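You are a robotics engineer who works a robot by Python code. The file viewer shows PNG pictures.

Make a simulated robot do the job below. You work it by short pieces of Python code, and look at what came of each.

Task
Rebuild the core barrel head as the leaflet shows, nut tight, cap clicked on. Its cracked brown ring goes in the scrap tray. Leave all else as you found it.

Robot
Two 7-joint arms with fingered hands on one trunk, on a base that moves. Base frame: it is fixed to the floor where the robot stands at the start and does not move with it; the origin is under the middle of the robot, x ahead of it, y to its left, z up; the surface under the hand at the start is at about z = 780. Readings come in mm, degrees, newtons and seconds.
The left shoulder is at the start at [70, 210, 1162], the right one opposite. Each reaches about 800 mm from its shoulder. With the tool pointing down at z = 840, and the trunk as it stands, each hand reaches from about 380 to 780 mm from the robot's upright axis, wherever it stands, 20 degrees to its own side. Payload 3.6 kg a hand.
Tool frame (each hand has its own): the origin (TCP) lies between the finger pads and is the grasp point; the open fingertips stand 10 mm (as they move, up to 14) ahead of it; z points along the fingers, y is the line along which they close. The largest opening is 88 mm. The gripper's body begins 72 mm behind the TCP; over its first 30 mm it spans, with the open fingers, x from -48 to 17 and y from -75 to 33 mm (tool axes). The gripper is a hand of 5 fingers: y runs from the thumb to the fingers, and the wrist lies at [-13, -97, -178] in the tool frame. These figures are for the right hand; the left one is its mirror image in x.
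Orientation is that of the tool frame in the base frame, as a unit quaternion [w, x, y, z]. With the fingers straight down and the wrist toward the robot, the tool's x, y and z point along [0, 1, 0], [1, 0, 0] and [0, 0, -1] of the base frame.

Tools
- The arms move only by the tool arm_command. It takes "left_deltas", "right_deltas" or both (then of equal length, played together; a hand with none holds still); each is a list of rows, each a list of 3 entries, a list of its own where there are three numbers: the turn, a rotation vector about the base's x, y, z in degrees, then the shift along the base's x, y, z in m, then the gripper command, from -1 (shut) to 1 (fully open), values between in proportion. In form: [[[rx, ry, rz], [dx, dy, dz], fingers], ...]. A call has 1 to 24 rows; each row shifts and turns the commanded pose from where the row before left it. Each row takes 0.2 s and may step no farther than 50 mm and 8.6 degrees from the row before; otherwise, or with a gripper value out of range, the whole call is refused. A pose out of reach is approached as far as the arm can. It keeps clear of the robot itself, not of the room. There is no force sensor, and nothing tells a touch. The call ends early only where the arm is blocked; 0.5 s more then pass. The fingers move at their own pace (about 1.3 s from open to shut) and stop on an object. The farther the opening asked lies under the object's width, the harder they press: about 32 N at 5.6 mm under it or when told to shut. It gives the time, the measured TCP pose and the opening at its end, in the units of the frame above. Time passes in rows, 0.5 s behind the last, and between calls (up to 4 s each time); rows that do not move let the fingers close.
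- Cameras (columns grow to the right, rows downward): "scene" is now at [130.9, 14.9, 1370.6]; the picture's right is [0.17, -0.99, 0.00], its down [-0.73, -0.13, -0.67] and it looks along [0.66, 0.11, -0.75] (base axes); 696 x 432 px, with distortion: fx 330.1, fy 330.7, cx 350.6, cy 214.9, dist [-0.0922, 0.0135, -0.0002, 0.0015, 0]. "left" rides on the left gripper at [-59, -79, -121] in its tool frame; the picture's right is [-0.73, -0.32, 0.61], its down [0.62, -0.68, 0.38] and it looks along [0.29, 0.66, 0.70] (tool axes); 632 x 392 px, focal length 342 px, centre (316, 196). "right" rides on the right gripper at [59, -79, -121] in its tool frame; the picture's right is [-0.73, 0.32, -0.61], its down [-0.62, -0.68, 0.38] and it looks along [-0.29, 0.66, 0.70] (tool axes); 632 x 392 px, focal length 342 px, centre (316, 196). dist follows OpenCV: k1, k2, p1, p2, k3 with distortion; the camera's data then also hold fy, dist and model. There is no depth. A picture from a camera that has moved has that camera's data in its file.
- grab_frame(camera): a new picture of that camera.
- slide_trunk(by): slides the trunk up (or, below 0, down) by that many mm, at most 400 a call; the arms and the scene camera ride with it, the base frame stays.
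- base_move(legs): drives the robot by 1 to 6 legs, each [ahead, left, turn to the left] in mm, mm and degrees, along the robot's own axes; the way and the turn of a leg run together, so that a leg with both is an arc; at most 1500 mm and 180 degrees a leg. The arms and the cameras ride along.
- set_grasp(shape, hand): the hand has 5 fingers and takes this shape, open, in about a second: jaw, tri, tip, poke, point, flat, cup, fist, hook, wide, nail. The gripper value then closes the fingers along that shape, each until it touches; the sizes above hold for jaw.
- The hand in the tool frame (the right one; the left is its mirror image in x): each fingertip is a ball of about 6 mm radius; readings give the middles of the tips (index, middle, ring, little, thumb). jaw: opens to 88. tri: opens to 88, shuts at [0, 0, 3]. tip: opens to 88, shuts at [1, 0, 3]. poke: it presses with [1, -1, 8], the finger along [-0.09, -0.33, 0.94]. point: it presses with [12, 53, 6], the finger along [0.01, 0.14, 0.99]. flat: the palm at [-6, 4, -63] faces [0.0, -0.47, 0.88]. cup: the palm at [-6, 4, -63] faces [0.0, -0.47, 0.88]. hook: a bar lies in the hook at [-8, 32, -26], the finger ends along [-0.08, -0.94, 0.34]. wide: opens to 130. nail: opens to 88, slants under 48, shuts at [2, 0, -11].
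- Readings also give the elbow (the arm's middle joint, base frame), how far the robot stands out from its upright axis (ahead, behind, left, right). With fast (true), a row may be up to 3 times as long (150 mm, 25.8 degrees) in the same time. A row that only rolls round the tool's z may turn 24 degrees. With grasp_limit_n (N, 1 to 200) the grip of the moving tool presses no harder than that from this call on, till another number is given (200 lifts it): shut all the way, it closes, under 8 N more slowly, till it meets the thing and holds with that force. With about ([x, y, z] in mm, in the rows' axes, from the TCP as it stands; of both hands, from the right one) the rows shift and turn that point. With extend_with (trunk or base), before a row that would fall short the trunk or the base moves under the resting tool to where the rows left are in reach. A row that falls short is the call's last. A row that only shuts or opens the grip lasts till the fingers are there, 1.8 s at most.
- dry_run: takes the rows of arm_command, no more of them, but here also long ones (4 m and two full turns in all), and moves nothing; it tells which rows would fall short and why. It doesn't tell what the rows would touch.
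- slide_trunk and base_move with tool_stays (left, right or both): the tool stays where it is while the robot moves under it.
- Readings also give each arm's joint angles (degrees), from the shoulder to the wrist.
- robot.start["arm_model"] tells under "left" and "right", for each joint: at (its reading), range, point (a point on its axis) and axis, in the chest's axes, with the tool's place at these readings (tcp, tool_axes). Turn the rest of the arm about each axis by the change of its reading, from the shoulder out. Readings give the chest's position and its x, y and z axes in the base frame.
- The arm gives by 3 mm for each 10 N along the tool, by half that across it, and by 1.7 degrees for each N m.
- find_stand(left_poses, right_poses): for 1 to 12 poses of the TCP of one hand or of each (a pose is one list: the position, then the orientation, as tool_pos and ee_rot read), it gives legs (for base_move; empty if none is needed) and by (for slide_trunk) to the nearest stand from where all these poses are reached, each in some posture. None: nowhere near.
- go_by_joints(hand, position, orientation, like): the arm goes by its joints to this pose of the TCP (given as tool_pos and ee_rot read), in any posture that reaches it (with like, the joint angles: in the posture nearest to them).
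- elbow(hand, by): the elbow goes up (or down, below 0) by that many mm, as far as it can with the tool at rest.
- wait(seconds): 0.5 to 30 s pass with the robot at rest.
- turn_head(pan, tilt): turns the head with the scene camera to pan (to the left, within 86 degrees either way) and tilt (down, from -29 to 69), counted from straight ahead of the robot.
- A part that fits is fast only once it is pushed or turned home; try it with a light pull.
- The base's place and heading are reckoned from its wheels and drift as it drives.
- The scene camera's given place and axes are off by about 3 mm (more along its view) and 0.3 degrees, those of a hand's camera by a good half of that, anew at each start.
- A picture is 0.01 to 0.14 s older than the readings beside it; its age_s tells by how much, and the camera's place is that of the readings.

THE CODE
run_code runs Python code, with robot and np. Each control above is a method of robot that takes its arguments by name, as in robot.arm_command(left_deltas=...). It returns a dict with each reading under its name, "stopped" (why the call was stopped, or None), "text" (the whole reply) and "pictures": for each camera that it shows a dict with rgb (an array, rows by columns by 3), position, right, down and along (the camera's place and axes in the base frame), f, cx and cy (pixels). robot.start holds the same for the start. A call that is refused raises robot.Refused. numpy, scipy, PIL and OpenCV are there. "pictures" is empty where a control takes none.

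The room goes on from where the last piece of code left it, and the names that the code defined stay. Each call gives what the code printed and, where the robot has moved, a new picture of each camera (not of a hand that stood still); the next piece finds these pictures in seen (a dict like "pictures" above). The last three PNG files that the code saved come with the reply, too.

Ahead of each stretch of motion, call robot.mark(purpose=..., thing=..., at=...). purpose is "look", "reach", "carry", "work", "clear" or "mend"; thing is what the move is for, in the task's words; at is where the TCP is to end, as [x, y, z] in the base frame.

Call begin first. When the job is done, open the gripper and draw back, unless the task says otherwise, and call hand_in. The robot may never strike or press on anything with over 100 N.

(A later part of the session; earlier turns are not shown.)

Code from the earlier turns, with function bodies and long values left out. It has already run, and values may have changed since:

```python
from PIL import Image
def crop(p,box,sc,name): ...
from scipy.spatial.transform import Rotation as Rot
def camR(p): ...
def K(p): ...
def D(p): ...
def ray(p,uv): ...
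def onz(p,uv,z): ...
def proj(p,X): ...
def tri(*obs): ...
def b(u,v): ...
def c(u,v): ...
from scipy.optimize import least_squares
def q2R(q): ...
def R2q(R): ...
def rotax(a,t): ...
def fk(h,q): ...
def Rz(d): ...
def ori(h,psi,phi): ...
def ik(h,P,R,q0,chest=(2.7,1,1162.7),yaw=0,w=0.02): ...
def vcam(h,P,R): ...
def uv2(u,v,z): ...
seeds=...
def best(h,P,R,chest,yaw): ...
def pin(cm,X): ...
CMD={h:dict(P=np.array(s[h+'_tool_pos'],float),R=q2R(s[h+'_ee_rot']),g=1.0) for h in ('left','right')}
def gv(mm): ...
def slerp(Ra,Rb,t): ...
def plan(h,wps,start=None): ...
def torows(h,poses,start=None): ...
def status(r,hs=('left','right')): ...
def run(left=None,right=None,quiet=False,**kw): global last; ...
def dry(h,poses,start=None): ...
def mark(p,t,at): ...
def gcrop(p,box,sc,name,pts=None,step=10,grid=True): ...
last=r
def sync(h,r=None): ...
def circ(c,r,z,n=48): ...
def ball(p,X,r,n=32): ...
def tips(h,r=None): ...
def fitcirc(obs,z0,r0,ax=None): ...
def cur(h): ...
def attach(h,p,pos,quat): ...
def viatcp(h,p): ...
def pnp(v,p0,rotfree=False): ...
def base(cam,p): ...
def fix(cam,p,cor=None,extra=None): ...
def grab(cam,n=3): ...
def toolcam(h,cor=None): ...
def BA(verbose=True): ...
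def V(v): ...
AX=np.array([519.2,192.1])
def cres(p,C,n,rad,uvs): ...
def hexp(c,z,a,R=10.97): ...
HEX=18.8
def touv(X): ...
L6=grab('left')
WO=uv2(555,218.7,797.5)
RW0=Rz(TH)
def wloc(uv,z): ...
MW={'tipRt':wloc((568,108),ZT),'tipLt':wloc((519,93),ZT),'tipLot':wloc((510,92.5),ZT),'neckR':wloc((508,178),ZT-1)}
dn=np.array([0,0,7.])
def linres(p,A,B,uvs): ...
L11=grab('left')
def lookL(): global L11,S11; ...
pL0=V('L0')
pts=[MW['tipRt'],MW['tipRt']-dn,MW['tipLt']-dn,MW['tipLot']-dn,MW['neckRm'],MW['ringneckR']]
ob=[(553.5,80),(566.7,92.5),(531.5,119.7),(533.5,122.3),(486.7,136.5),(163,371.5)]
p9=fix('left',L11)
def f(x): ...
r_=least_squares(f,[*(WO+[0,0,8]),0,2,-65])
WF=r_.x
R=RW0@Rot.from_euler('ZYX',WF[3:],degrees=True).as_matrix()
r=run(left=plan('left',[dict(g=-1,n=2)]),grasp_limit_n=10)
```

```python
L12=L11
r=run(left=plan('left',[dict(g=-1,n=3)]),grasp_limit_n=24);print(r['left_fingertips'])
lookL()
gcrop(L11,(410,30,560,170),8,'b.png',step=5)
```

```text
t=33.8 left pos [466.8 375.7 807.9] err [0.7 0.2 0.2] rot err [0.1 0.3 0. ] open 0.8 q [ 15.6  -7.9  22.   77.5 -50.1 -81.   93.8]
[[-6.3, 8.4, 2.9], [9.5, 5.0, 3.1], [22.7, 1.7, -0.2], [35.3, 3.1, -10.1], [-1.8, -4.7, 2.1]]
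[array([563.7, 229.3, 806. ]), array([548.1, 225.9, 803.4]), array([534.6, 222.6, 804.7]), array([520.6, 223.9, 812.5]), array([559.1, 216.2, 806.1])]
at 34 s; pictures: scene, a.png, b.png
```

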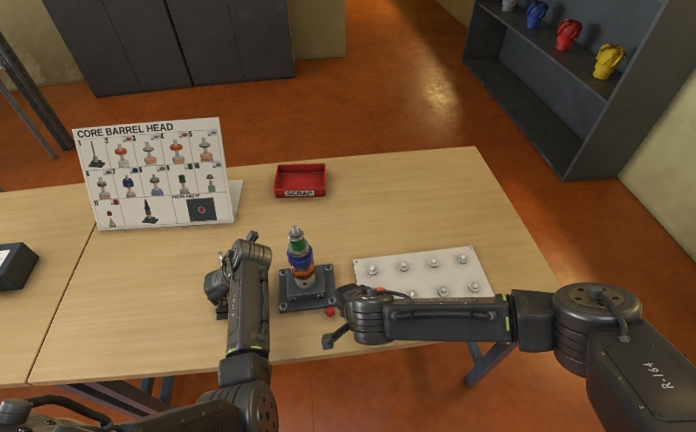

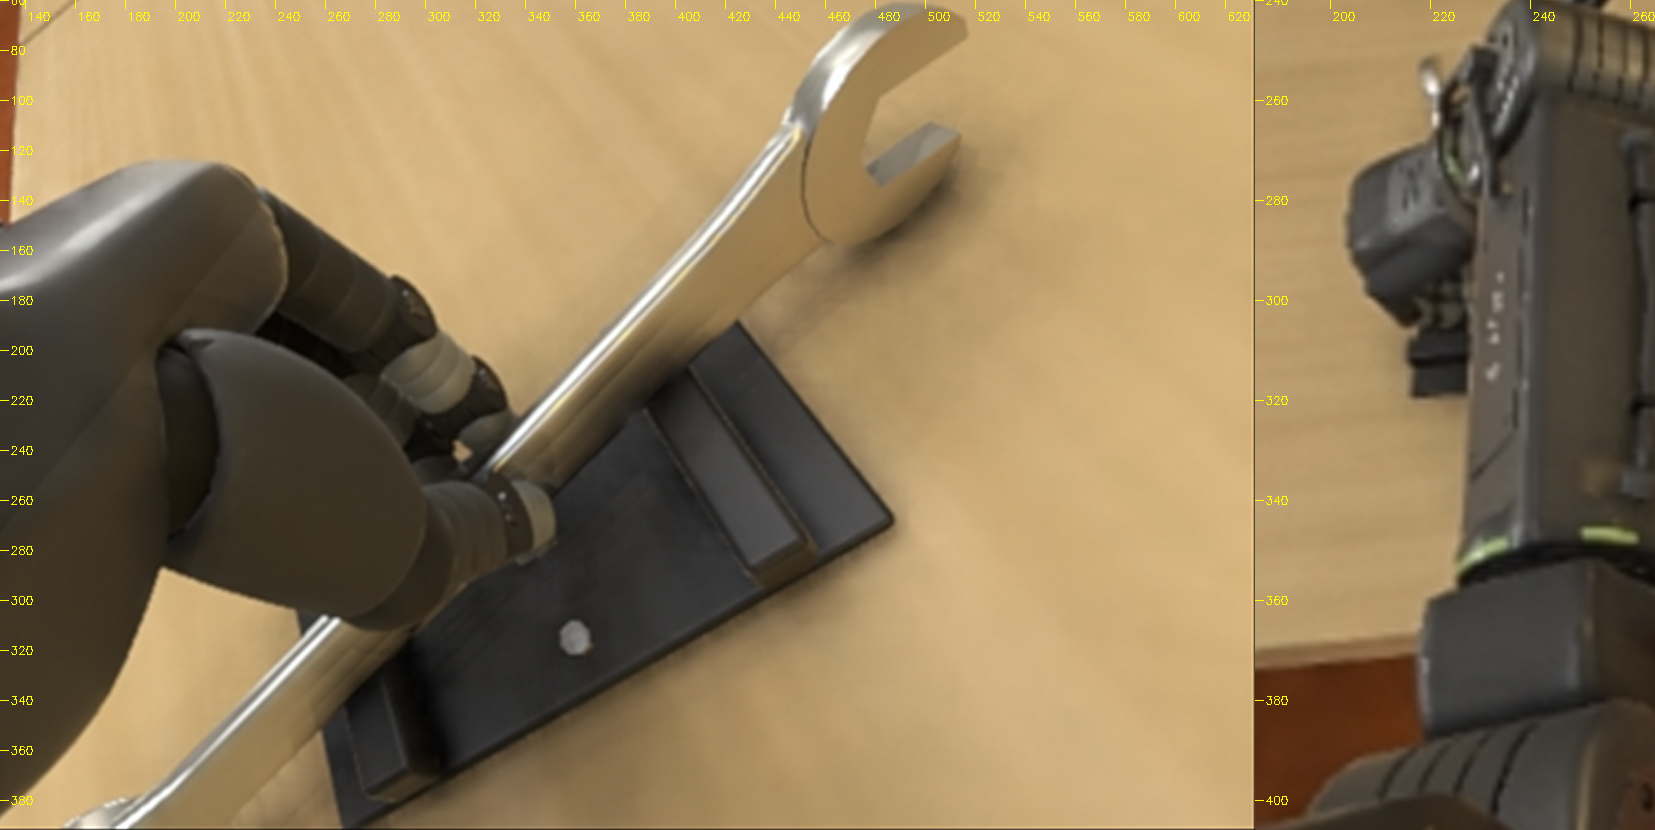

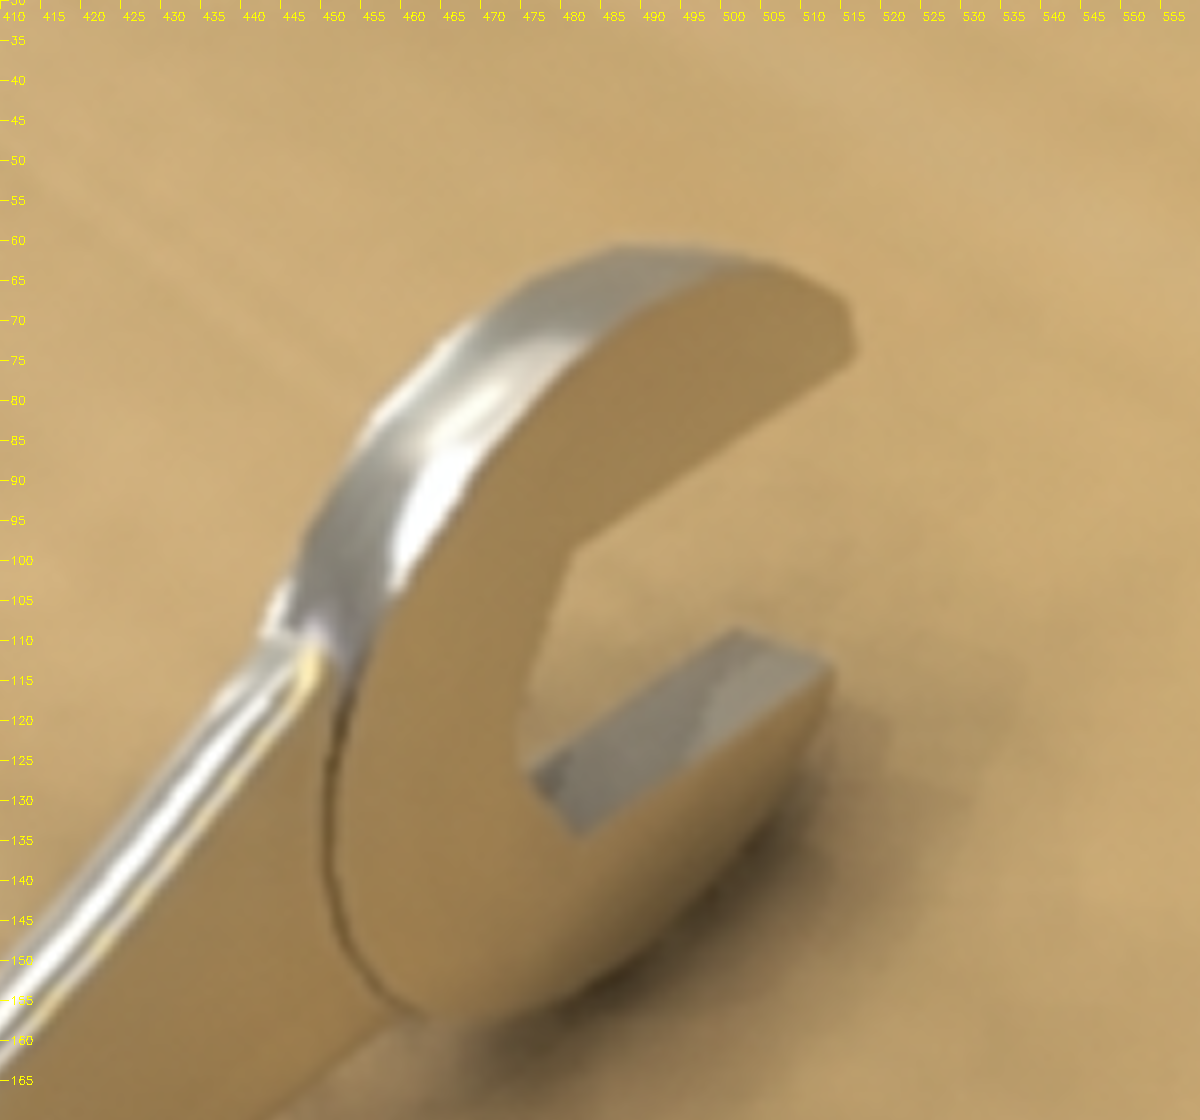

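```python
def fitW(cam,obs,lines,x0):
    """obs: list of (model point, pixel); returns pose in the camera's parent frame"""
    def f(x):
        R=Rot.from_rotvec(x[3:]).as_matrix()@x0[1];T=lambda a:np.array(a)@R.T+x[:3]
        out=[(proj(cam,T([o[0] for o in obs]))-[o[1] for o in obs]).ravel()]
        for A,B,uvs in lines: out.append(linres(cam,*T([A,B]),uvs))
        return np.concatenate(out)
    r_=least_squares(f,[*x0[0],0,0,0]);print('res',r_.fun,'sd',np.sqrt(np.diag(np.linalg.inv(r_.jac.T@r_.jac)))*[1,1,1,57,57,57])
    return r_.x[:3],Rot.from_rotvec(r_.x[3:]).as_matrix()@x0[1]
tc=toolcam('left')
RWT0=np.array([[-1,0,0],[0,0,1],[0,1,0.]]).T  # wrench x -> -x tool, wrench y(left) -> +z tool, wrench z(top) -> +y tool
print(np.linalg.det(RWT0))
obs=[(MW['tipRt']-dn,(517,74.7)),(MW['tipRot']-dn,(516,67.7)),(MW['tipLt'],(502.3,108.3)),(MW['tipLt']-dn,(514.5,113)),(MW['jawLt']-dn,(482.7,134.7)),(MW['jawRt']-dn,(481.5,99)),(MW['neckRm'],(446,110))]
lines=[((-60,-8.3,1.5),(45,-8.3,1.5),[(190,376),(250,311),(338,228),(400,163)]),((-60,8.3,-1.5),(45,8.3,-1.5),[(355,253),(390,219),(275,337),(230,378)])]
WT=fitW(tc,obs,lines,(np.array([0,1,3.]),RWT0))
print(WT[0],np.round(WT[1],3).tolist())
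for i,t in enumerate(last['left_fingertips']): print('tip in wrench frame',WT[1].T@(np.array(t)-WT[0]))
```

```text
1.0
res [-0.1 -1.2 -0.6 -1.  -0.   1.8  0.7  1.1 -0.7  1.  -0.5 -1.9 -0.1 -0.8  0.3 -3.4 -0.1 -2.4 -0.1  0.4  3.   0.4] sd [0.6 1.5 2.1 1.  0.6 0.5]
[-0.9 -1.   0. ] [[-0.957, 0.124, 0.263], [0.247, -0.128, 0.961], [0.153, 0.984, 0.091]]
tip in wrench frame [7.9 1.  7.9]
tip in wrench frame [-8.   3.6  8.8]
tip in wrench frame [-22.    2.4   8.8]
tip in wrench frame [-35.2  -6.   12.5]
tip in wrench frame [ 0.2  2.4 -3.6]
at 34 s; pictures: none, as the robot has not moved
```

```python
def fitW(cam,obs,lines,x0,tp=None):
    def f(x):
        R=Rot.from_rotvec(x[3:]).as_matrix()@x0[1];T=lambda a:np.array(a)@R.T+x[:3]
        out=[(proj(cam,T([o[0] for o in obs]))-[o[1] for o in obs]).ravel()]
        for A,B,uvs in lines: out.append(linres(cam,*T([A,B]),uvs))
        if tp is not None:
            zz=(np.array(tp)-x[:3])@R[:,2];out.append([(0.5*(zz[0]+zz[1])+zz[4]+0.7)/2*3])
        return np.concatenate(out)
    r_=least_squares(f,[*x0[0],0,0,0]);print('res',r_.fun,'sd',np.sqrt(np.diag(np.linalg.inv(r_.jac.T@r_.jac)))*[1,1,1,57,57,57])
    return r_.x[:3],Rot.from_rotvec(r_.x[3:]).as_matrix()@x0[1]
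WT=fitW(tc,obs,lines,(np.array([0,1,3.]),RWT0),last['left_fingertips'])
print(WT[0],np.round(WT[1],3).tolist())
for i,t in enumerate(last['left_fingertips']): print('tip in wrench frame',WT[1].T@(np.array(t)-WT[0]))
JD=np.array([np.cos(np.radians(15)),np.sin(np.radians(15)),0])
JC=(MW['jawLt']+MW['jawRt'])/2*[1,1,0]+5.3*JD;print('jaw centre',JC, 'jaw dir',np.degrees(np.arctan2(*((MW['tipLt']+MW['tipRt']-MW['jawLt']-MW['jawRt'])[[1,0]]))))
def wpose(jh,z,back=0,flip=True,ax=None,lat=0):
    """tool pose that puts the jaw on the axis, jaw heading jh, mid-plane at z, drawn back by 'back' mm"""
    ax=AX if ax is None else ax
    Rw=Rz(jh+15)@np.diag([1,-1,-1.]) if flip else Rz(jh-15)
    d=Rz(jh)@np.array([-back,lat,0.])
    Ow=np.array([*ax,z])+d-Rw@JC
    Rt=Rw@WT[1].T;return Ow-Rt@WT[0],Rt
ch=np.array(last['chest position'])
seeds['left']+=[np.array([20,30,-30,110,0,-30,150.]),np.array([20,30,-30,110,0,-30,-150.]),np.array([10,20,0,100,90,20,0.])]
for flip in (True,False):
    for jh in (range(-60,141,20) if flip else range(-160,41,20)):
        P,R=wpose(jh,1003,0,flip);sc,q=best('left',P,R,ch,0);print(flip,jh,round(sc),q,P,fk('left',q)[2][[3,5]].ravel()+np.r_[ch,ch])
```

```text
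res [-0.5 -0.9 -1.1 -0.6  0.5  1.5  0.9  0.7 -0.4  0.5 -0.7 -1.7  0.1 -0.6  0.1 -3.6 -0.3 -2.6  0.1  0.6  3.4  0.8  0.3] sd [0.5 0.3 0.5 0.9 0.4 0.4]
[-1.3  1.5  3.3] [[-0.96, 0.113, 0.256], [0.24, -0.136, 0.961], [0.143, 0.984, 0.103]]
tip in wrench frame [ 6.4 -1.9  5.3]
tip in wrench frame [-9.5  0.5  6.1]
tip in wrench frame [-23.4  -0.8   6. ]
tip in wrench frame [-36.6  -9.3   9.5]
tip in wrench frame [-1.1 -0.4 -6.2]
jaw centre [98.1  2.   0. ] jaw dir 15.98900748227271
True -60 2 [  82.8   53.2 -117.9   65.7  -31.2   78.8 -143.3] [ 451.9  266.4 1004.4] [ 272.   439.6 1263.4  522.3  422.9 1112.7]
True -40 16 [ 48.5  68.6 -71.1  90.3 127.8 -64.6  65.5] [ 430.5  238.9 1004.4] [ 180.6  484.7 1218.1  443.2  410.  1112.8]
True -20 33 [ 11.6  70.3 -34.7 109.9 108.7 -47.6  93.6] [ 419.9  205.7 1004.4] [ 118.7  492.5 1190.6  373.3  370.9 1112.7]
True 0 19 [-10.7  53.1 -10.3 124.8  69.4 -49.6 131. ] [ 421.2  170.9 1004.4] [  64.5  451.3 1111.3  320.9  310.2 1112.7]
True 20 11 [  60.2   68.4 -102.1  133.     5.8  -38.5 -132.5] [ 434.4  138.7 1004.4] [ 189.3  483.9 1227.7  292.5  235.3 1112.7]
True 40 12 [  37.6   52.   -77.2  132.3    1.9  -68.6 -128.1] [ 457.7  112.9 1004.4] [ 205.3  433.7 1138.9  291.4  155.2 1112.7]
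True 60 9 [ -8.   -9.5 -20.8 123.  152.2  71.7  -2.7] [ 488.5   96.7 1004.4] [  56.7  148.5  999.9  317.7   79.5 1112.7]
True 80 4 [  1.5 -18.3 -22.4 107.4 131.5  76.6  18. ] [ 523.    91.9 1004.4] [ 106.2  102.7 1014.6  368.4   17.4 1112.7]
True 100 5 [ 100.1   -6.1 -141.9   87.2   69.9  -75.6  -52.5] [ 557.1   99.3 1004.4] [ 373.4  158.4 1332.8  437.3  -23.7 1112.7]
True 120 1 [  93.6  -10.7 -143.1   61.7   85.9  -80.5  -59.5] [ 586.5  117.8 1004.4] [ 370.1  134.9 1297.8  516.   -38.7 1112.7]
True 140 -21 [  89.4  -11.7 -147.    43.    99.   -81.   -62.7] [ 607.9  145.3 1004.4] [ 368.   131.2 1275.   575.2  -10.6 1124.5]
False -160 -116 [ 40.9  31.7 -50.4  41.2  -0.   81.   55.7] [ 618.5  205.7 1001.6] [ 264.3  351.3 1108.2  524.3  365.   974.6]
False -140 -80 [ 35.6  32.5 -41.9  40.9  -0.   81.   47.3] [ 607.9  238.9 1001.6] [ 245.8  357.7 1095.9  501.   391.2  956.5]
False -120 -44 [ 27.9  32.2 -31.1  43.1  -0.   81.   37.7] [ 586.5  266.4 1001.6] [ 218.9  360.1 1077.4  468.7  406.5  932.2]
False -100 -9 [ 18.2  29.4 -18.6  47.8  -0.   81.   26.1] [ 557.1  284.9 1001.6] [ 182.9  351.7 1052.4  428.7  403.9  902.3]
False -80 13 [ 1.3 23.3 -4.1 67.7  0.7 68.1 11.1] [ 523.   292.3 1001.6] [ 107.4  328.9 1020.1  368.4  366.8  893.3]
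False -60 22 [-10.3  14.5   0.4  83.    8.6  58.6 -11.6] [ 488.5  287.5 1001.6] [  47.6  286.5 1004.3  317.7  304.7  893.3]
False -40 21 [-15.3   6.9  -3.8  89.9  22.1  59.6 -40.9] [ 457.7  271.3 1001.6] [  19.3  244.4 1000.   291.4  229.   893.3]
False -20 12 [-14.7  -3.6  -7.1  88.7  27.4  68.8 -64. ] [ 434.4  245.5 1001.6] [ 21.9 186.8 998.3 292.5 148.9 893.3]
False 0 0 [  -9.1  -20.4    0.    79.4 -160.8  -81.   105.1] [ 421.2  213.3 1001.6] [  55.3  102.4 1013.   320.8   74.   893.4]
False 20 -44 [ -8.5 -23.   -5.6  81.6  25.6  81.  -94.9] [ 419.9  178.5 1001.6] [  59.1   86.9 1019.   330.7   33.7  923.8]
False 40 -96 [  -5.8  -23.    -9.5   80.9   29.    81.  -112.1] [ 430.5  145.3 1001.6] [  71.9   85.1 1019.6  344.6   13.1  941.7]
at 34 s; pictures: none, as the robot has not moved
```

```python
JD=np.array([np.cos(np.radians(16)),np.sin(np.radians(16)),0])
sync('left');sync('right')
CMD['left']['R']=q2R(last['left_ee_rot'])
JH=HEX-60
P3,R3w=wpose(JH,1004,55)
mark('carry','wrench',P3)
R0w=CMD['left']['R'].copy()
r=run(left=plan('left',[dict(d=(0,0,8),v=4),dict(d=(0,2,20),v=10,R=slerp(R0w,R3w,0.05))]));print(r['left_fingertips'])
L13=grab('left')
tc=toolcam('left')
def wmodel(cam,O,R):
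    out=[]
    for dzz in (0,7):
        ks=['tipLot','tipLt','jawLt','jawRt','tipRt','tipRot']
        out+=[MW[k]-[0,0,dzz] for k in ks]
    out+=[(x,sg*8.5,0) for x in range(-80,70,6) for sg in (-1,1)]
    return proj(cam,np.array(out)@R.T+O)
gcrop(L13,(130,30,632,392),2.6,'a.png',[wmodel(tc,*WT)],step=20)
print(P3)
for P,psi in [((560,90,1060),130),((540,100,1060),130),((530,110,1060),120),((540,110,1060),140)]:
    cm=vcam('right',P,ori('right',psi,0));print(P,psi,cm['position'],pin(cm,np.array([[*AX,1003],[AX[0]-40,AX[1]+35,1003],[*AX,860]]))[0].ravel())
```

```text
t=35.1 left pos [465.7 376.2 828.7] err [-1.1 -1.5 -7.2] rot err [ 1.8 -0.1  1.1] open 0.7 q [ 16.7 -11.1  27.   83.5 -50.5 -81.3  85.6]
[[-4.4, 9.1, 2.6], [9.5, 5.0, 3.1], [23.8, 1.2, -0.6], [35.3, 3.1, -10.1], [-1.8, -4.7, 2.1]]
[ 390.2  276.9 1005.4]
(560, 90, 1060) 130 [ 461.2   82.3 1181.3] [123.  123.9  14.7  58.8  86.4 214.6]
(540, 100, 1060) 130 [ 441.2   92.3 1181.3] [165.2 139.8  69.   80.8 115.9 221.6]
(530, 110, 1060) 120 [ 431.3  119.6 1181.3] [163.9 160.4  53.9 114.5 114.1 236.7]
(540, 110, 1060) 140 [ 444.    85.2 1181.3] [193.1 150.8 115.4  86.9 136.1 226.7]
at 35 s; pictures: scene, left, a.png
```

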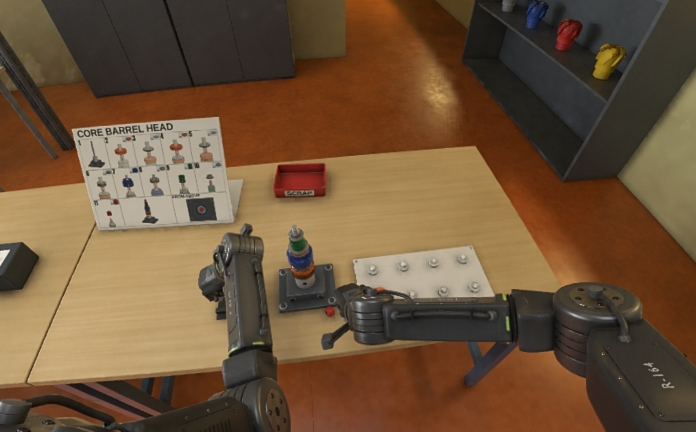

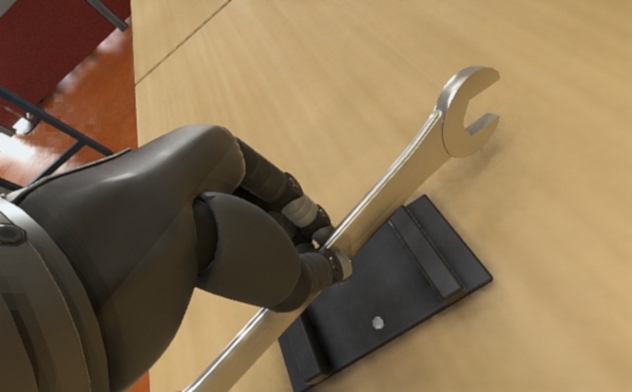

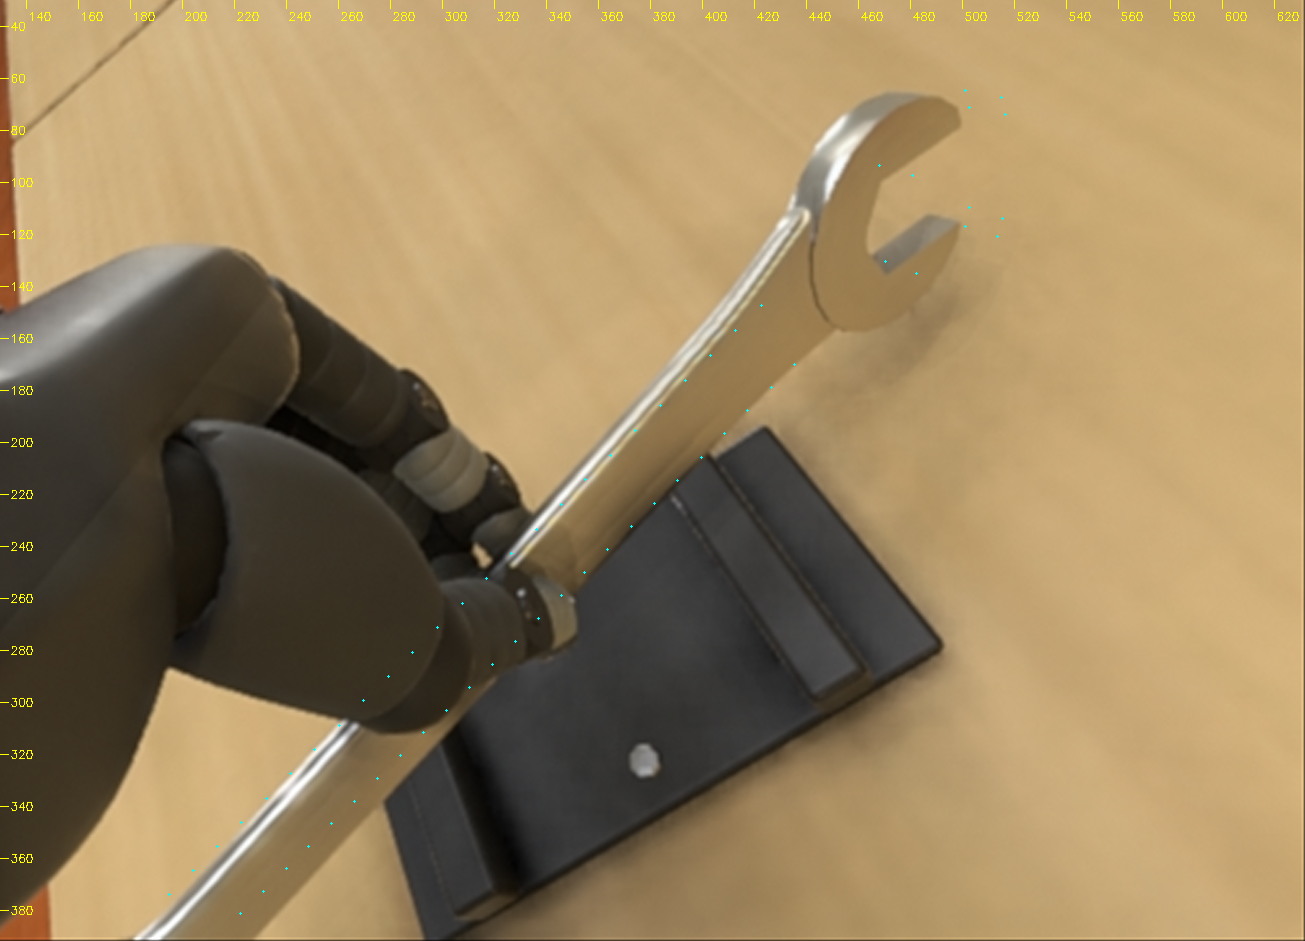

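```python
L14=grab('left')
a1=gcrop(L13,(410,40,530,170),6,None,step=10);a2=gcrop(L14,(410,40,530,170),6,None,step=10)
Image.fromarray(np.hstack([a1,a2])).save('a.png')
print(L13['given'],L14['given'])
pl=plan('left',[dict(P=(450,368,900),R=slerp(R0w,R3w,0.4),w=7),dict(P=(410,335,985),R=slerp(R0w,R3w,0.85),w=7),dict(P=P3,R=R3w,w=6,v=25)])
print(len(pl));dry('left',pl)
```

```text
[525.4 316.3 960.8] [525.4 316.3 960.8]
15
left hand would fall short: row 1, 2, 3, 4, 5, 6, 7, 8, 9, 10, 11, 12, 13, 14, 15 (row 1: the arm would meet the robot's body; short by 14.0 mm and 7.0 degrees; another posture of the arm reaches the last pose; with extend_with the robot looks for a place from which the rows are in reach)
left fingertips at the last pose, as now bent (base frame): [[394.0, 272.0, 990.0], [381.0, 276.0, 991.0], [368.0, 283.0, 992.0], [359.0, 297.0, 988.0], [389.0, 273.0, 1004.0]]
at 35 s; pictures: scene, a.png
```

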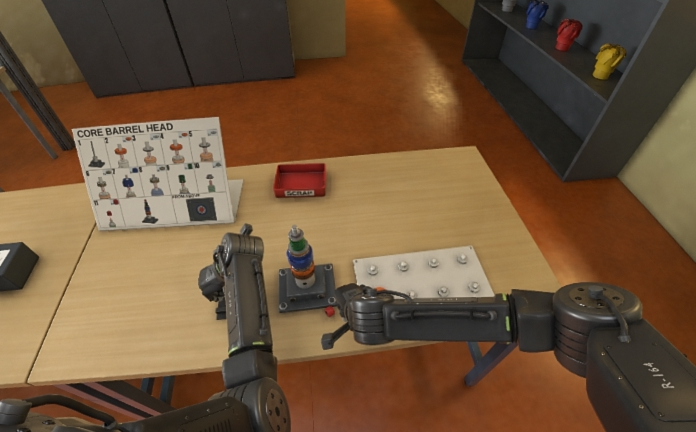

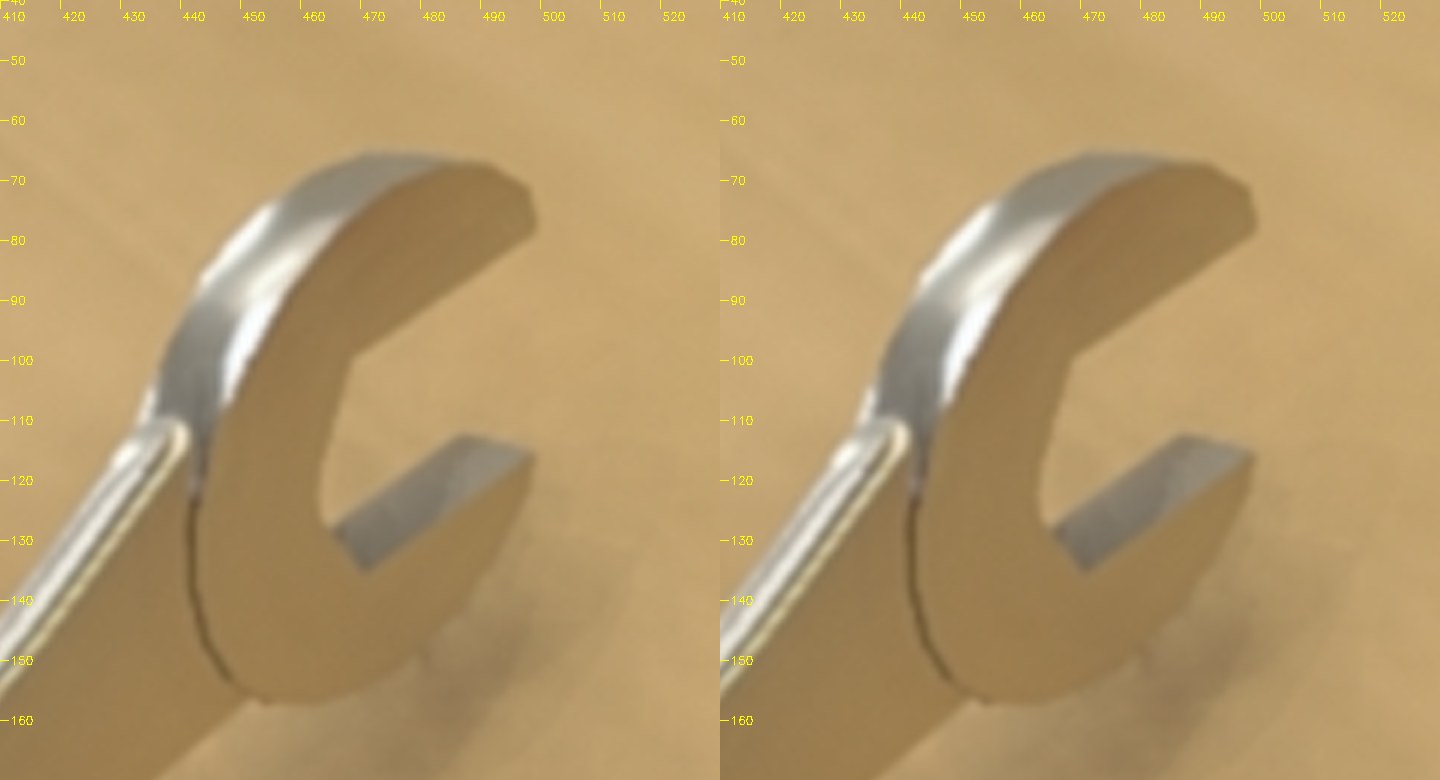

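```python
obs=[(MW['tipRt']-dn,(499.7,78)),(MW['tipRot']-dn,(498.3,71.3)),(MW['tipLt'],(487,112)),(MW['tipLt']-dn,(499.5,115.5)),(MW['jawLt']-dn,(471,135.3)),(MW['jawRt']-dn,(468.7,99.5)),(MW['neckRm'],(436,111))]
lines=[((-60,-8.3,1.5),(45,-8.3,1.5),[(183,390),(262,307),(335,229),(400,160)]),((-60,8.3,-1.5),(45,8.3,-1.5),[(355,253),(390,213),(278,339),(230,390)])]
WT=fitW(tc,obs,lines,WT,last['left_fingertips']);print(WT[0],np.round(WT[1],3).tolist())
def sync(h,r=None,rot=False):
    r=r or last
    CMD[h]['P']=np.array(r[h+'_tool_pos'],float)
    if rot: CMD[h]['R']=q2R(r[h+'_ee_rot'])
sync('left',rot=True);R0w=CMD['left']['R'].copy()
P3,R3w=wpose(JH,1004,55);print(P3,np.degrees(Rot.from_matrix(R3w@R0w.T).as_rotvec()))
def chk(h,poses,q=None):
    q=np.array(last[h+'_joint angles']) if q is None else q;ch=np.array(last['chest position'])
    for P,R,g in poses:
        q,e,m=ik(h,P,R,q,ch);pts=fk(h,q)[2]+ch;print(P,q,round(e,1),round(m),'elbow',pts[3],'wrist',pts[5])
Ra=Rz(-22)@rotax([np.cos(.3),np.sin(.3),0],np.radians(-10))@R0w
pl=plan('left',[dict(P=(470,392,850),R=Ra,w=7),dict(P=(455,385,925),R=slerp(Ra,R3w,0.4),w=7),dict(P=(415,335,990),R=slerp(Ra,R3w,0.85),w=7),dict(P=P3,R=R3w,w=6,v=25)])
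print(len(pl));dry('left',pl);chk('left',pl)
```

```text
res [-0.7 -0.5 -1.  -0.2  0.9  1.   0.5  0.2 -0.1  0.4 -0.8 -0.7  0.4 -0.8 -1.9 -0.9 -0.9 -0.6  0.5 -1.   2.4  1.8  0.3] sd [0.6 0.4 0.5 0.9 0.5 0.4]
[-1.   1.7  4. ] [[-0.931, 0.137, 0.338], [0.314, -0.17, 0.934], [0.185, 0.976, 0.115]]
[ 390.2  277.5 1005.7] [-81.   -8.7 -47.9]
17
left hand would fall short: row 6, 7, 8, 9, 10, 11, 12, 13, 14, 15, 16, 17 (row 6: the arm would meet the robot's body; short by 15.0 mm and 6.0 degrees; another posture of the arm reaches the last pose; with extend_with the robot looks for a place from which the rows are in reach)
left fingertips at the last pose, as now bent (base frame): [[396.0, 274.0, 999.0], [383.0, 278.0, 998.0], [370.0, 284.0, 997.0], [362.0, 298.0, 992.0], [389.0, 275.0, 1011.0]]
[466.8 380.1 834. ] [ 20.2 -16.7  37.6  85.8 -52.8 -73.9  72.6] 0.0 6 elbow [ 196.8  138.4 1028.8] wrist [ 445.3  292.4 1015.8]
[467.9 384.1 839.4] [ 19.8 -15.8  38.4  88.4 -46.9 -73.8  64.1] 0.0 7 elbow [ 194.8  143.5 1026.7] wrist [ 437.6  306.9 1024.6]
[468.9 388.1 844.7] [ 20.1 -15.1  40.2  90.4 -41.5 -74.   55.3] 0.0 7 elbow [ 196.2  147.6 1026.3] wrist [ 431.   322.3 1032.9]
[470. 392. 850.] [ 21.4 -14.8  43.2  91.7 -36.7 -74.3  45.9] 0.0 7 elbow [ 201.6  150.3 1028.2] wrist [ 425.4  338.4 1040.6]
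[467.  390.6 865. ] [ 30.6 -19.4  56.5  94.  -38.4 -75.2  31.6] 0.0 4 elbow [ 237.3  130.5 1053.8] wrist [ 421.6  357.7 1060. ]
[464.  389.2 880. ] [ 47.1 -23.   77.2  95.3 -45.5 -72.8  14.5] 0.0 0 elbow [ 291.1  115.6 1106.6] wrist [ 418.6  377.3 1077.4]
[461.  387.8 895. ] [ 86.3 -12.7 125.5  95.6 -68.3 -48.3 -13. ] 0.0 10 elbow [ 374.   164.6 1265.5] wrist [ 416.5  397.1 1092.8]
[458.  386.4 910. ] [ 89.4  -8.8 126.7  95.1 -72.8 -53.5 -15.3] 0.0 14 elbow [ 377.8  185.2 1281.2] wrist [ 415.2  416.7 1106.1]
[455. 385. 925.] [ 91.8  -5.  127.5  93.9 -77.7 -58.6 -16.7] 0.0 18 elbow [ 379.2  205.4 1294. ] wrist [ 414.8  435.9 1117.3]
[447. 375. 938.] [ 95.1  -1.  130.4  93.7 -83.3 -62.3 -18.9] 0.0 17 elbow [ 378.7  225.7 1310.8] wrist [ 410.6  448.4 1123.7]
[439. 365. 951.] [ 98.4   3.3 133.7  93.  -89.7 -65.2 -20.3] 0.0 13 elbow [ 375.8  247.8 1326.8] wrist [ 407.4  459.9 1127.6]
[431. 355. 964.] [101.4   7.8 137.2  92.  -96.6 -67.7 -21. ] 0.0 10 elbow [ 370.6  270.5 1340.6] wrist [ 405.1  469.9 1129.2]
[423. 345. 977.] [ 103.9   12.3  140.7   90.9 -103.5  -70.1  -21. ] 0.0 6 elbow [ 363.5  292.6 1351.3] wrist [ 403.6  478.4 1128.7]
[415. 335. 990.] [ 105.9   16.7  144.4   89.6 -110.3  -72.6  -20.4] 0.0 3 elbow [ 355.3  313.6 1358.7] wrist [ 402.9  484.9 1126.2]
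[406.7 315.8 995.2] [ 107.    17.   146.5   91.9 -111.7  -73.3  -21.7] 0.0 0 elbow [ 354.2  314.  1363.1] wrist [ 398.9  474.  1122.1]
[ 398.5  296.6 1000.5] [ 106.7   15.5  147.    94.1 -111.   -76.   -23.6] 0.0 0 elbow [ 357.1  306.4 1362.2] wrist [ 395.1  462.4 1117.5]
[ 390.2  277.5 1005.7] [ 105.8   13.3  147.    96.1 -109.5  -79.4  -25.9] 0.0 0 elbow [ 361.3  295.3 1359. ] wrist [ 391.5  450.1 1112.4]
at 35 s; pictures: scene
```

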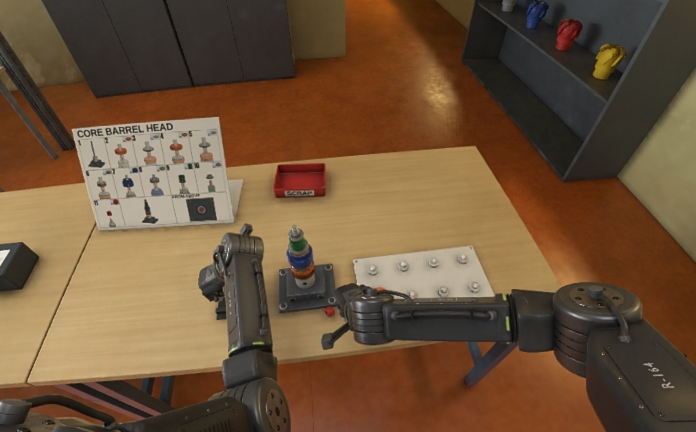

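```python
ch=np.array(last['chest position'])
qa=np.array(last['left_joint angles']);qb,e,m=ik('left',P3,R3w,np.array([11,70,-35,110,109,-48,94.]),ch);print(qb,e,m)
def wpts(P,R): 
    O=P+R@WT[0];Rw=R@WT[1];return np.array([O+Rw@np.array([x,y,0]) for x,y in [(116,-8),(110,19),(95,-20),(0,0),(-120,0)]])
Rs=[fk('left',qa+(qb-qa)*t)[1] for t in np.linspace(0,1,7)]
for t,R in zip(np.linspace(0,1,7),Rs):
    P=fk('left',qa+(qb-qa)*t)[0]+ch;w=wpts(P,R);print(round(t,2),P,'minz',w[:,2].min().round(),'axis dist',np.linalg.norm(w[:,:2]-AX,axis=1).min().round(),'j7',R@np.array([0,.6,.8]),'wr',(R@WT[1])[:,0])
Ps=[None,(462,395,860),(450,400,900),(432,392,940),(412,365,975),(396,325,998)]
pl=plan('left',[dict(P=Ps[i],R=Rs[i],w=8) for i in range(1,6)]+[dict(P=P3,R=R3w,w=7,v=20)])
print(len(pl));dry('left',pl)
for P,R,g in pl[::2]:
    w=wpts(P,R);print(P,'minz',w[:,2].min().round(),'axis dist',np.linalg.norm(w[:,:2]-AX,axis=1).min().round())
```

```text
[ 29.3  77.6 -54.7  96.1 130.1 -62.1  56.4] 0.004279704512561135 18.888611265454912
0.0 [465.7 375.8 832.1] minz 804.0 axis dist 192.0 j7 [-0.   0.6 -0.8] wr [ 0.8  0.6 -0.1]
0.17 [563.  363.6 893.2] minz 874.0 axis dist 155.0 j7 [ 0.3  0.4 -0.8] wr [1.  0.3 0.1]
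0.33 [604.1 316.5 941.8] minz 911.0 axis dist 135.0 j7 [ 0.6  0.1 -0.8] wr [ 1.  -0.1  0.2]
0.5 [585.  266.9 961.2] minz 930.0 axis dist 100.0 j7 [ 0.5 -0.2 -0.8] wr [ 0.9 -0.4  0.2]
0.67 [522.8 242.5 964.2] minz 940.0 axis dist 48.0 j7 [ 0.3 -0.4 -0.9] wr [ 0.8 -0.5  0.2]
0.83 [447.7 248.5 975.4] minz 961.0 axis dist 22.0 j7 [ 0.1 -0.6 -0.8] wr [ 0.8 -0.6  0.1]
1.0 [ 390.2  277.5 1005.7] minz 1004.0 axis dist 41.0 j7 [ 0.  -0.8 -0.7] wr [ 0.9 -0.4  0. ]
19
every row is in reach
left fingertips at the last pose, as now bent (base frame): [[396.0, 274.0, 999.0], [383.0, 278.0, 998.0], [370.0, 285.0, 998.0], [362.0, 298.0, 992.0], [390.0, 276.0, 1012.0]]
[464.8 380.9 836.5] minz 812.0 axis dist 198.0
[462.9 390.3 852.2] minz 839.0 axis dist 207.0
[458.  396.7 873.3] minz 851.0 axis dist 213.0
[450. 400. 900.] minz 869.0 axis dist 194.0
[438.  394.7 926.7] minz 896.0 axis dist 161.0
[425.3 383.  951.7] minz 923.0 axis dist 129.0
[412. 365. 975.] minz 951.0 axis dist 99.0
[401.3 338.3 990.3] minz 973.0 axis dist 76.0
[ 394.1  309.2 1000.6] minz 990.0 axis dist 57.0
[ 390.2  277.5 1005.7] minz 1004.0 axis dist 41.0
at 35 s; pictures: scene
```

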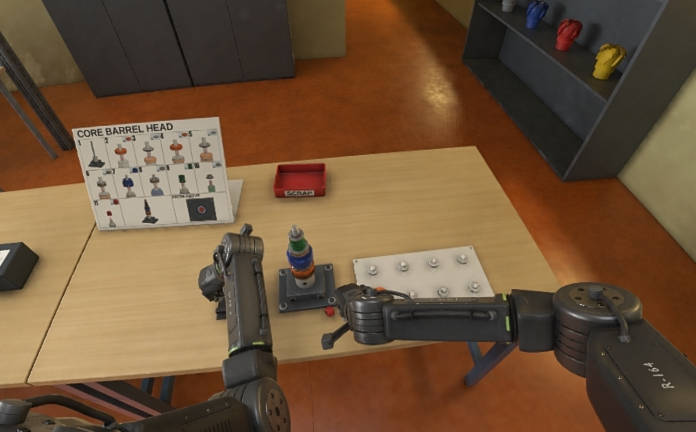

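```python
r=robot.set_grasp(shape='tip',hand='right');last=r;print(r['right_fingertips'],r['right_opening'],r['left_fingertips'])
CMD['right']['g']=1.0;sync('right')
RHOV=np.array([545,100,1060.])
pr=plan('right',[dict(P=(455,55,950),R=ori('right',122,0),n=8,g=gv(44)),dict(P=(510,75,1040),R=ori('right',130,0),n=7),dict(P=RHOV,n=4)])
mark('carry','wrench',P3)
r=run(left=pl,right=pr);print(r['left_fingertips'],r['right_fingertips'],r['left_elbow'])
L15=grab('left');R15=grab('right');S15=grab('scene')
gcrop(L15,(380,20,600,200),6,'a.png',[wmodel(tc,*WT)])
gcrop(R15,(0,20,260,260),5,'b.png')
```

```text
[[2.3, 44.1, 4.0], [-7.5, -3.5, -35.7], [-21.3, -6.4, -48.3], [-29.6, -6.2, -55.6], [-0.3, -44.8, 2.7]] 78.9 [[-5.3, 8.1, 2.0], [9.5, 5.0, 3.1], [23.8, 1.2, -0.6], [35.3, 3.1, -10.1], [-1.8, -4.7, 2.1]]
t=41.2 left pos [ 390.1  277.4 1005.8] err [-0.1 -0.1  0.1] rot err [-0.2 -0.2 -0. ] open 0.2 q [  1.8  64.8 -13.8  97.  113.2 -75.4  65.5]
t=41.2 right pos [ 544.2  101.8 1060.8] err [-0.8  1.8  0.8] rot err [-0.1  0.  -0.1] open 42.3 q [ 85.3  12.  -95.   87.1  60.2 -55.   45. ]
[[-5.4, 7.7, 2.0], [11.7, 3.3, 2.0], [23.3, 0.8, -1.2], [35.3, 3.1, -10.1], [-0.8, -5.7, 1.3]] [[0.3, 26.7, 4.4], [-8.2, -2.8, -40.5], [-20.7, -6.4, -46.1], [-31.3, -7.3, -51.8], [0.2, -28.3, 3.5]] [105.0, 483.6, 1164.5]
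at 41 s; pictures: scene, right, left, a.png, b.png
```

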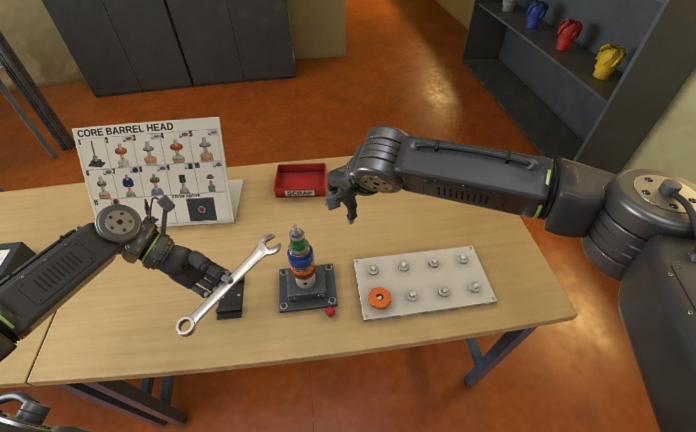

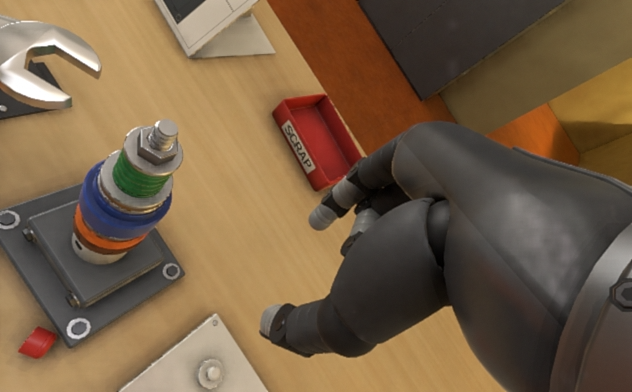

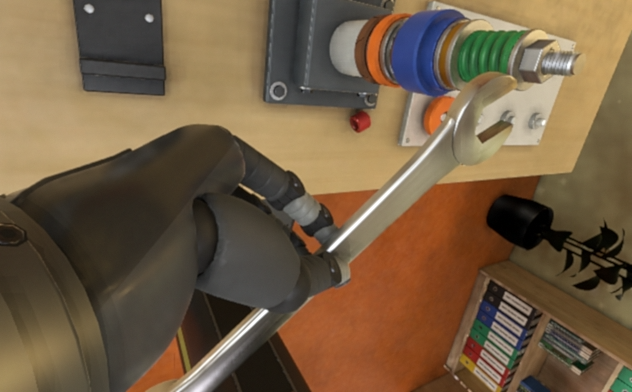

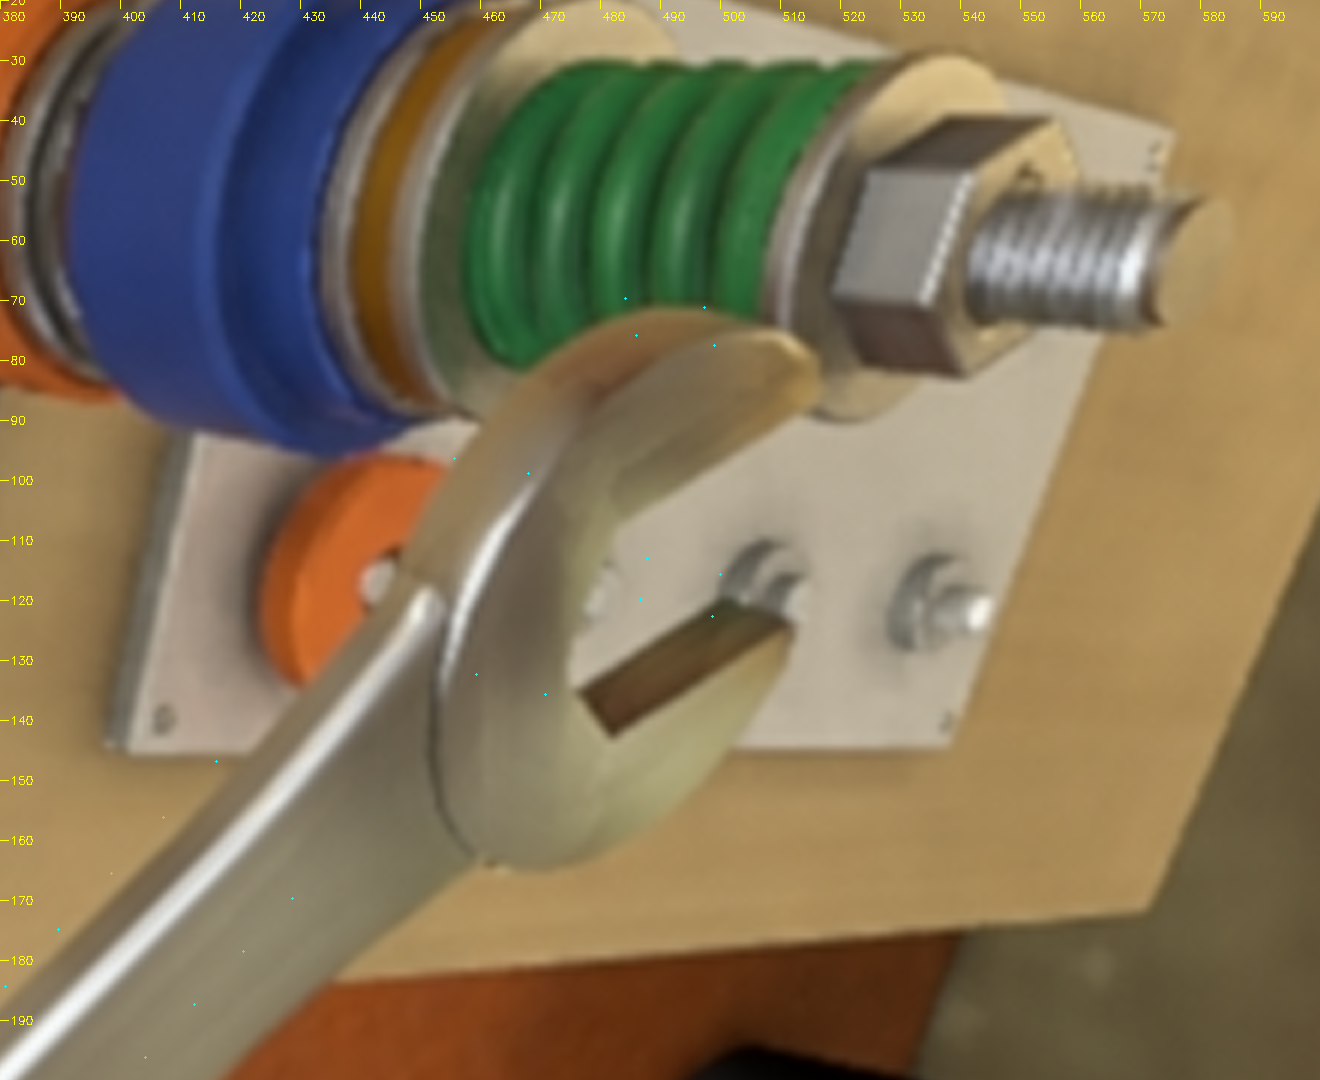

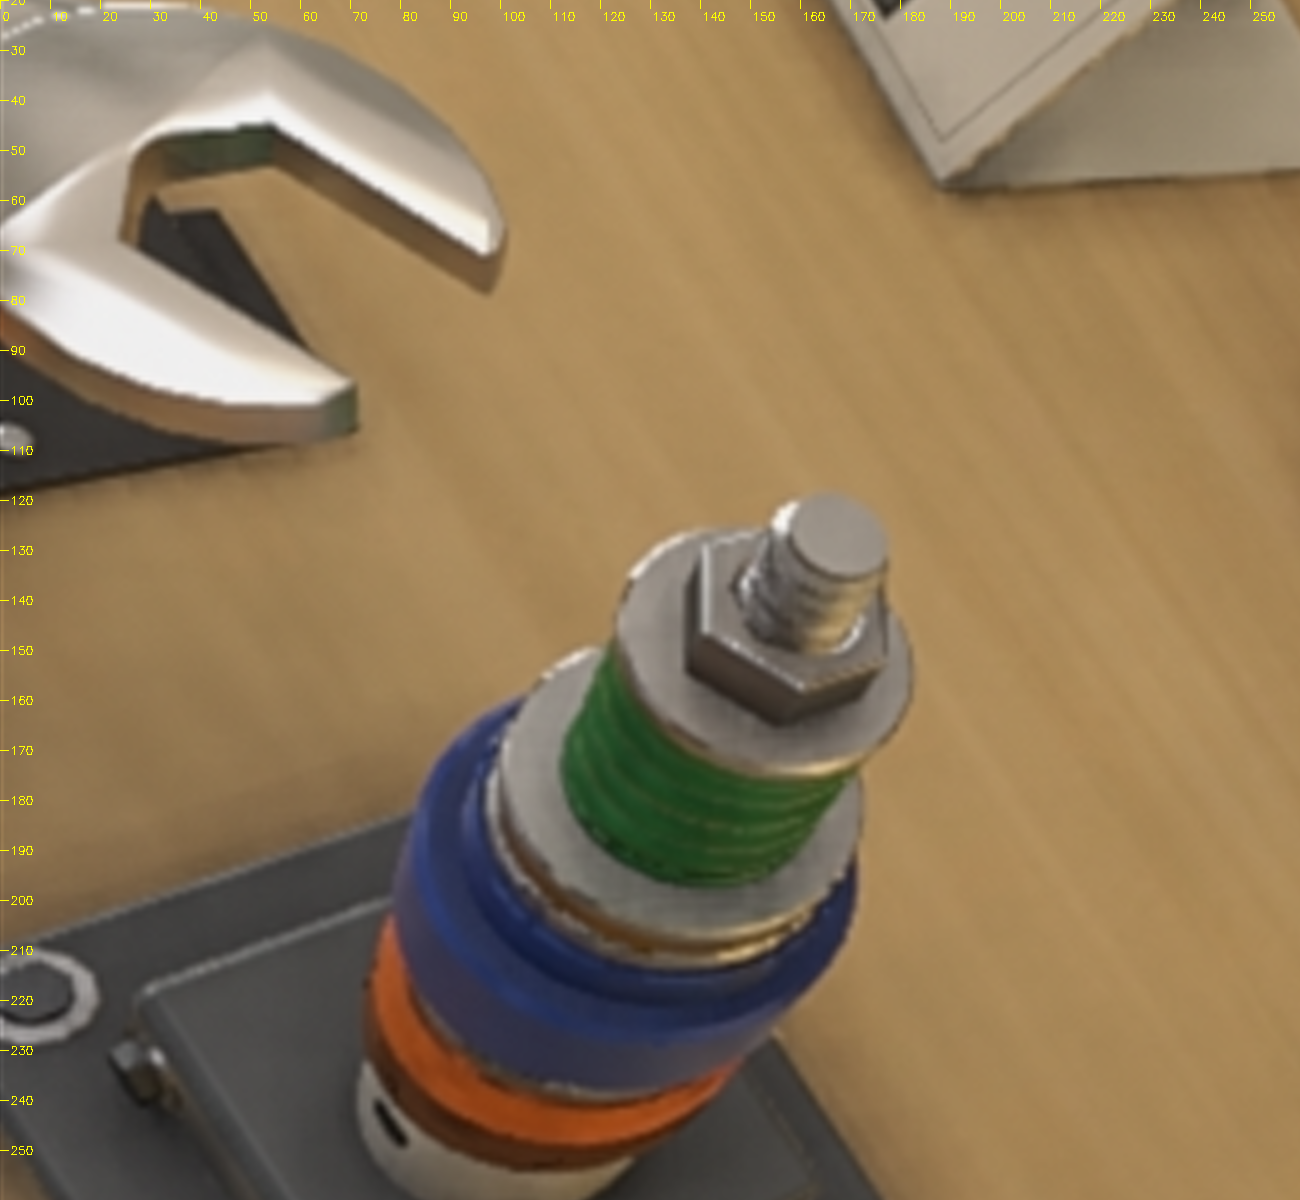

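```python
gcrop(L15,(60,0,440,140),4,'a.png')
gcrop(R15,(0,200,280,392),5,'b.png')
gcrop(S15,(165,215,345,345),8,'c.png')
```

```text
at 41 s; pictures: a.png, b.png, c.png
```

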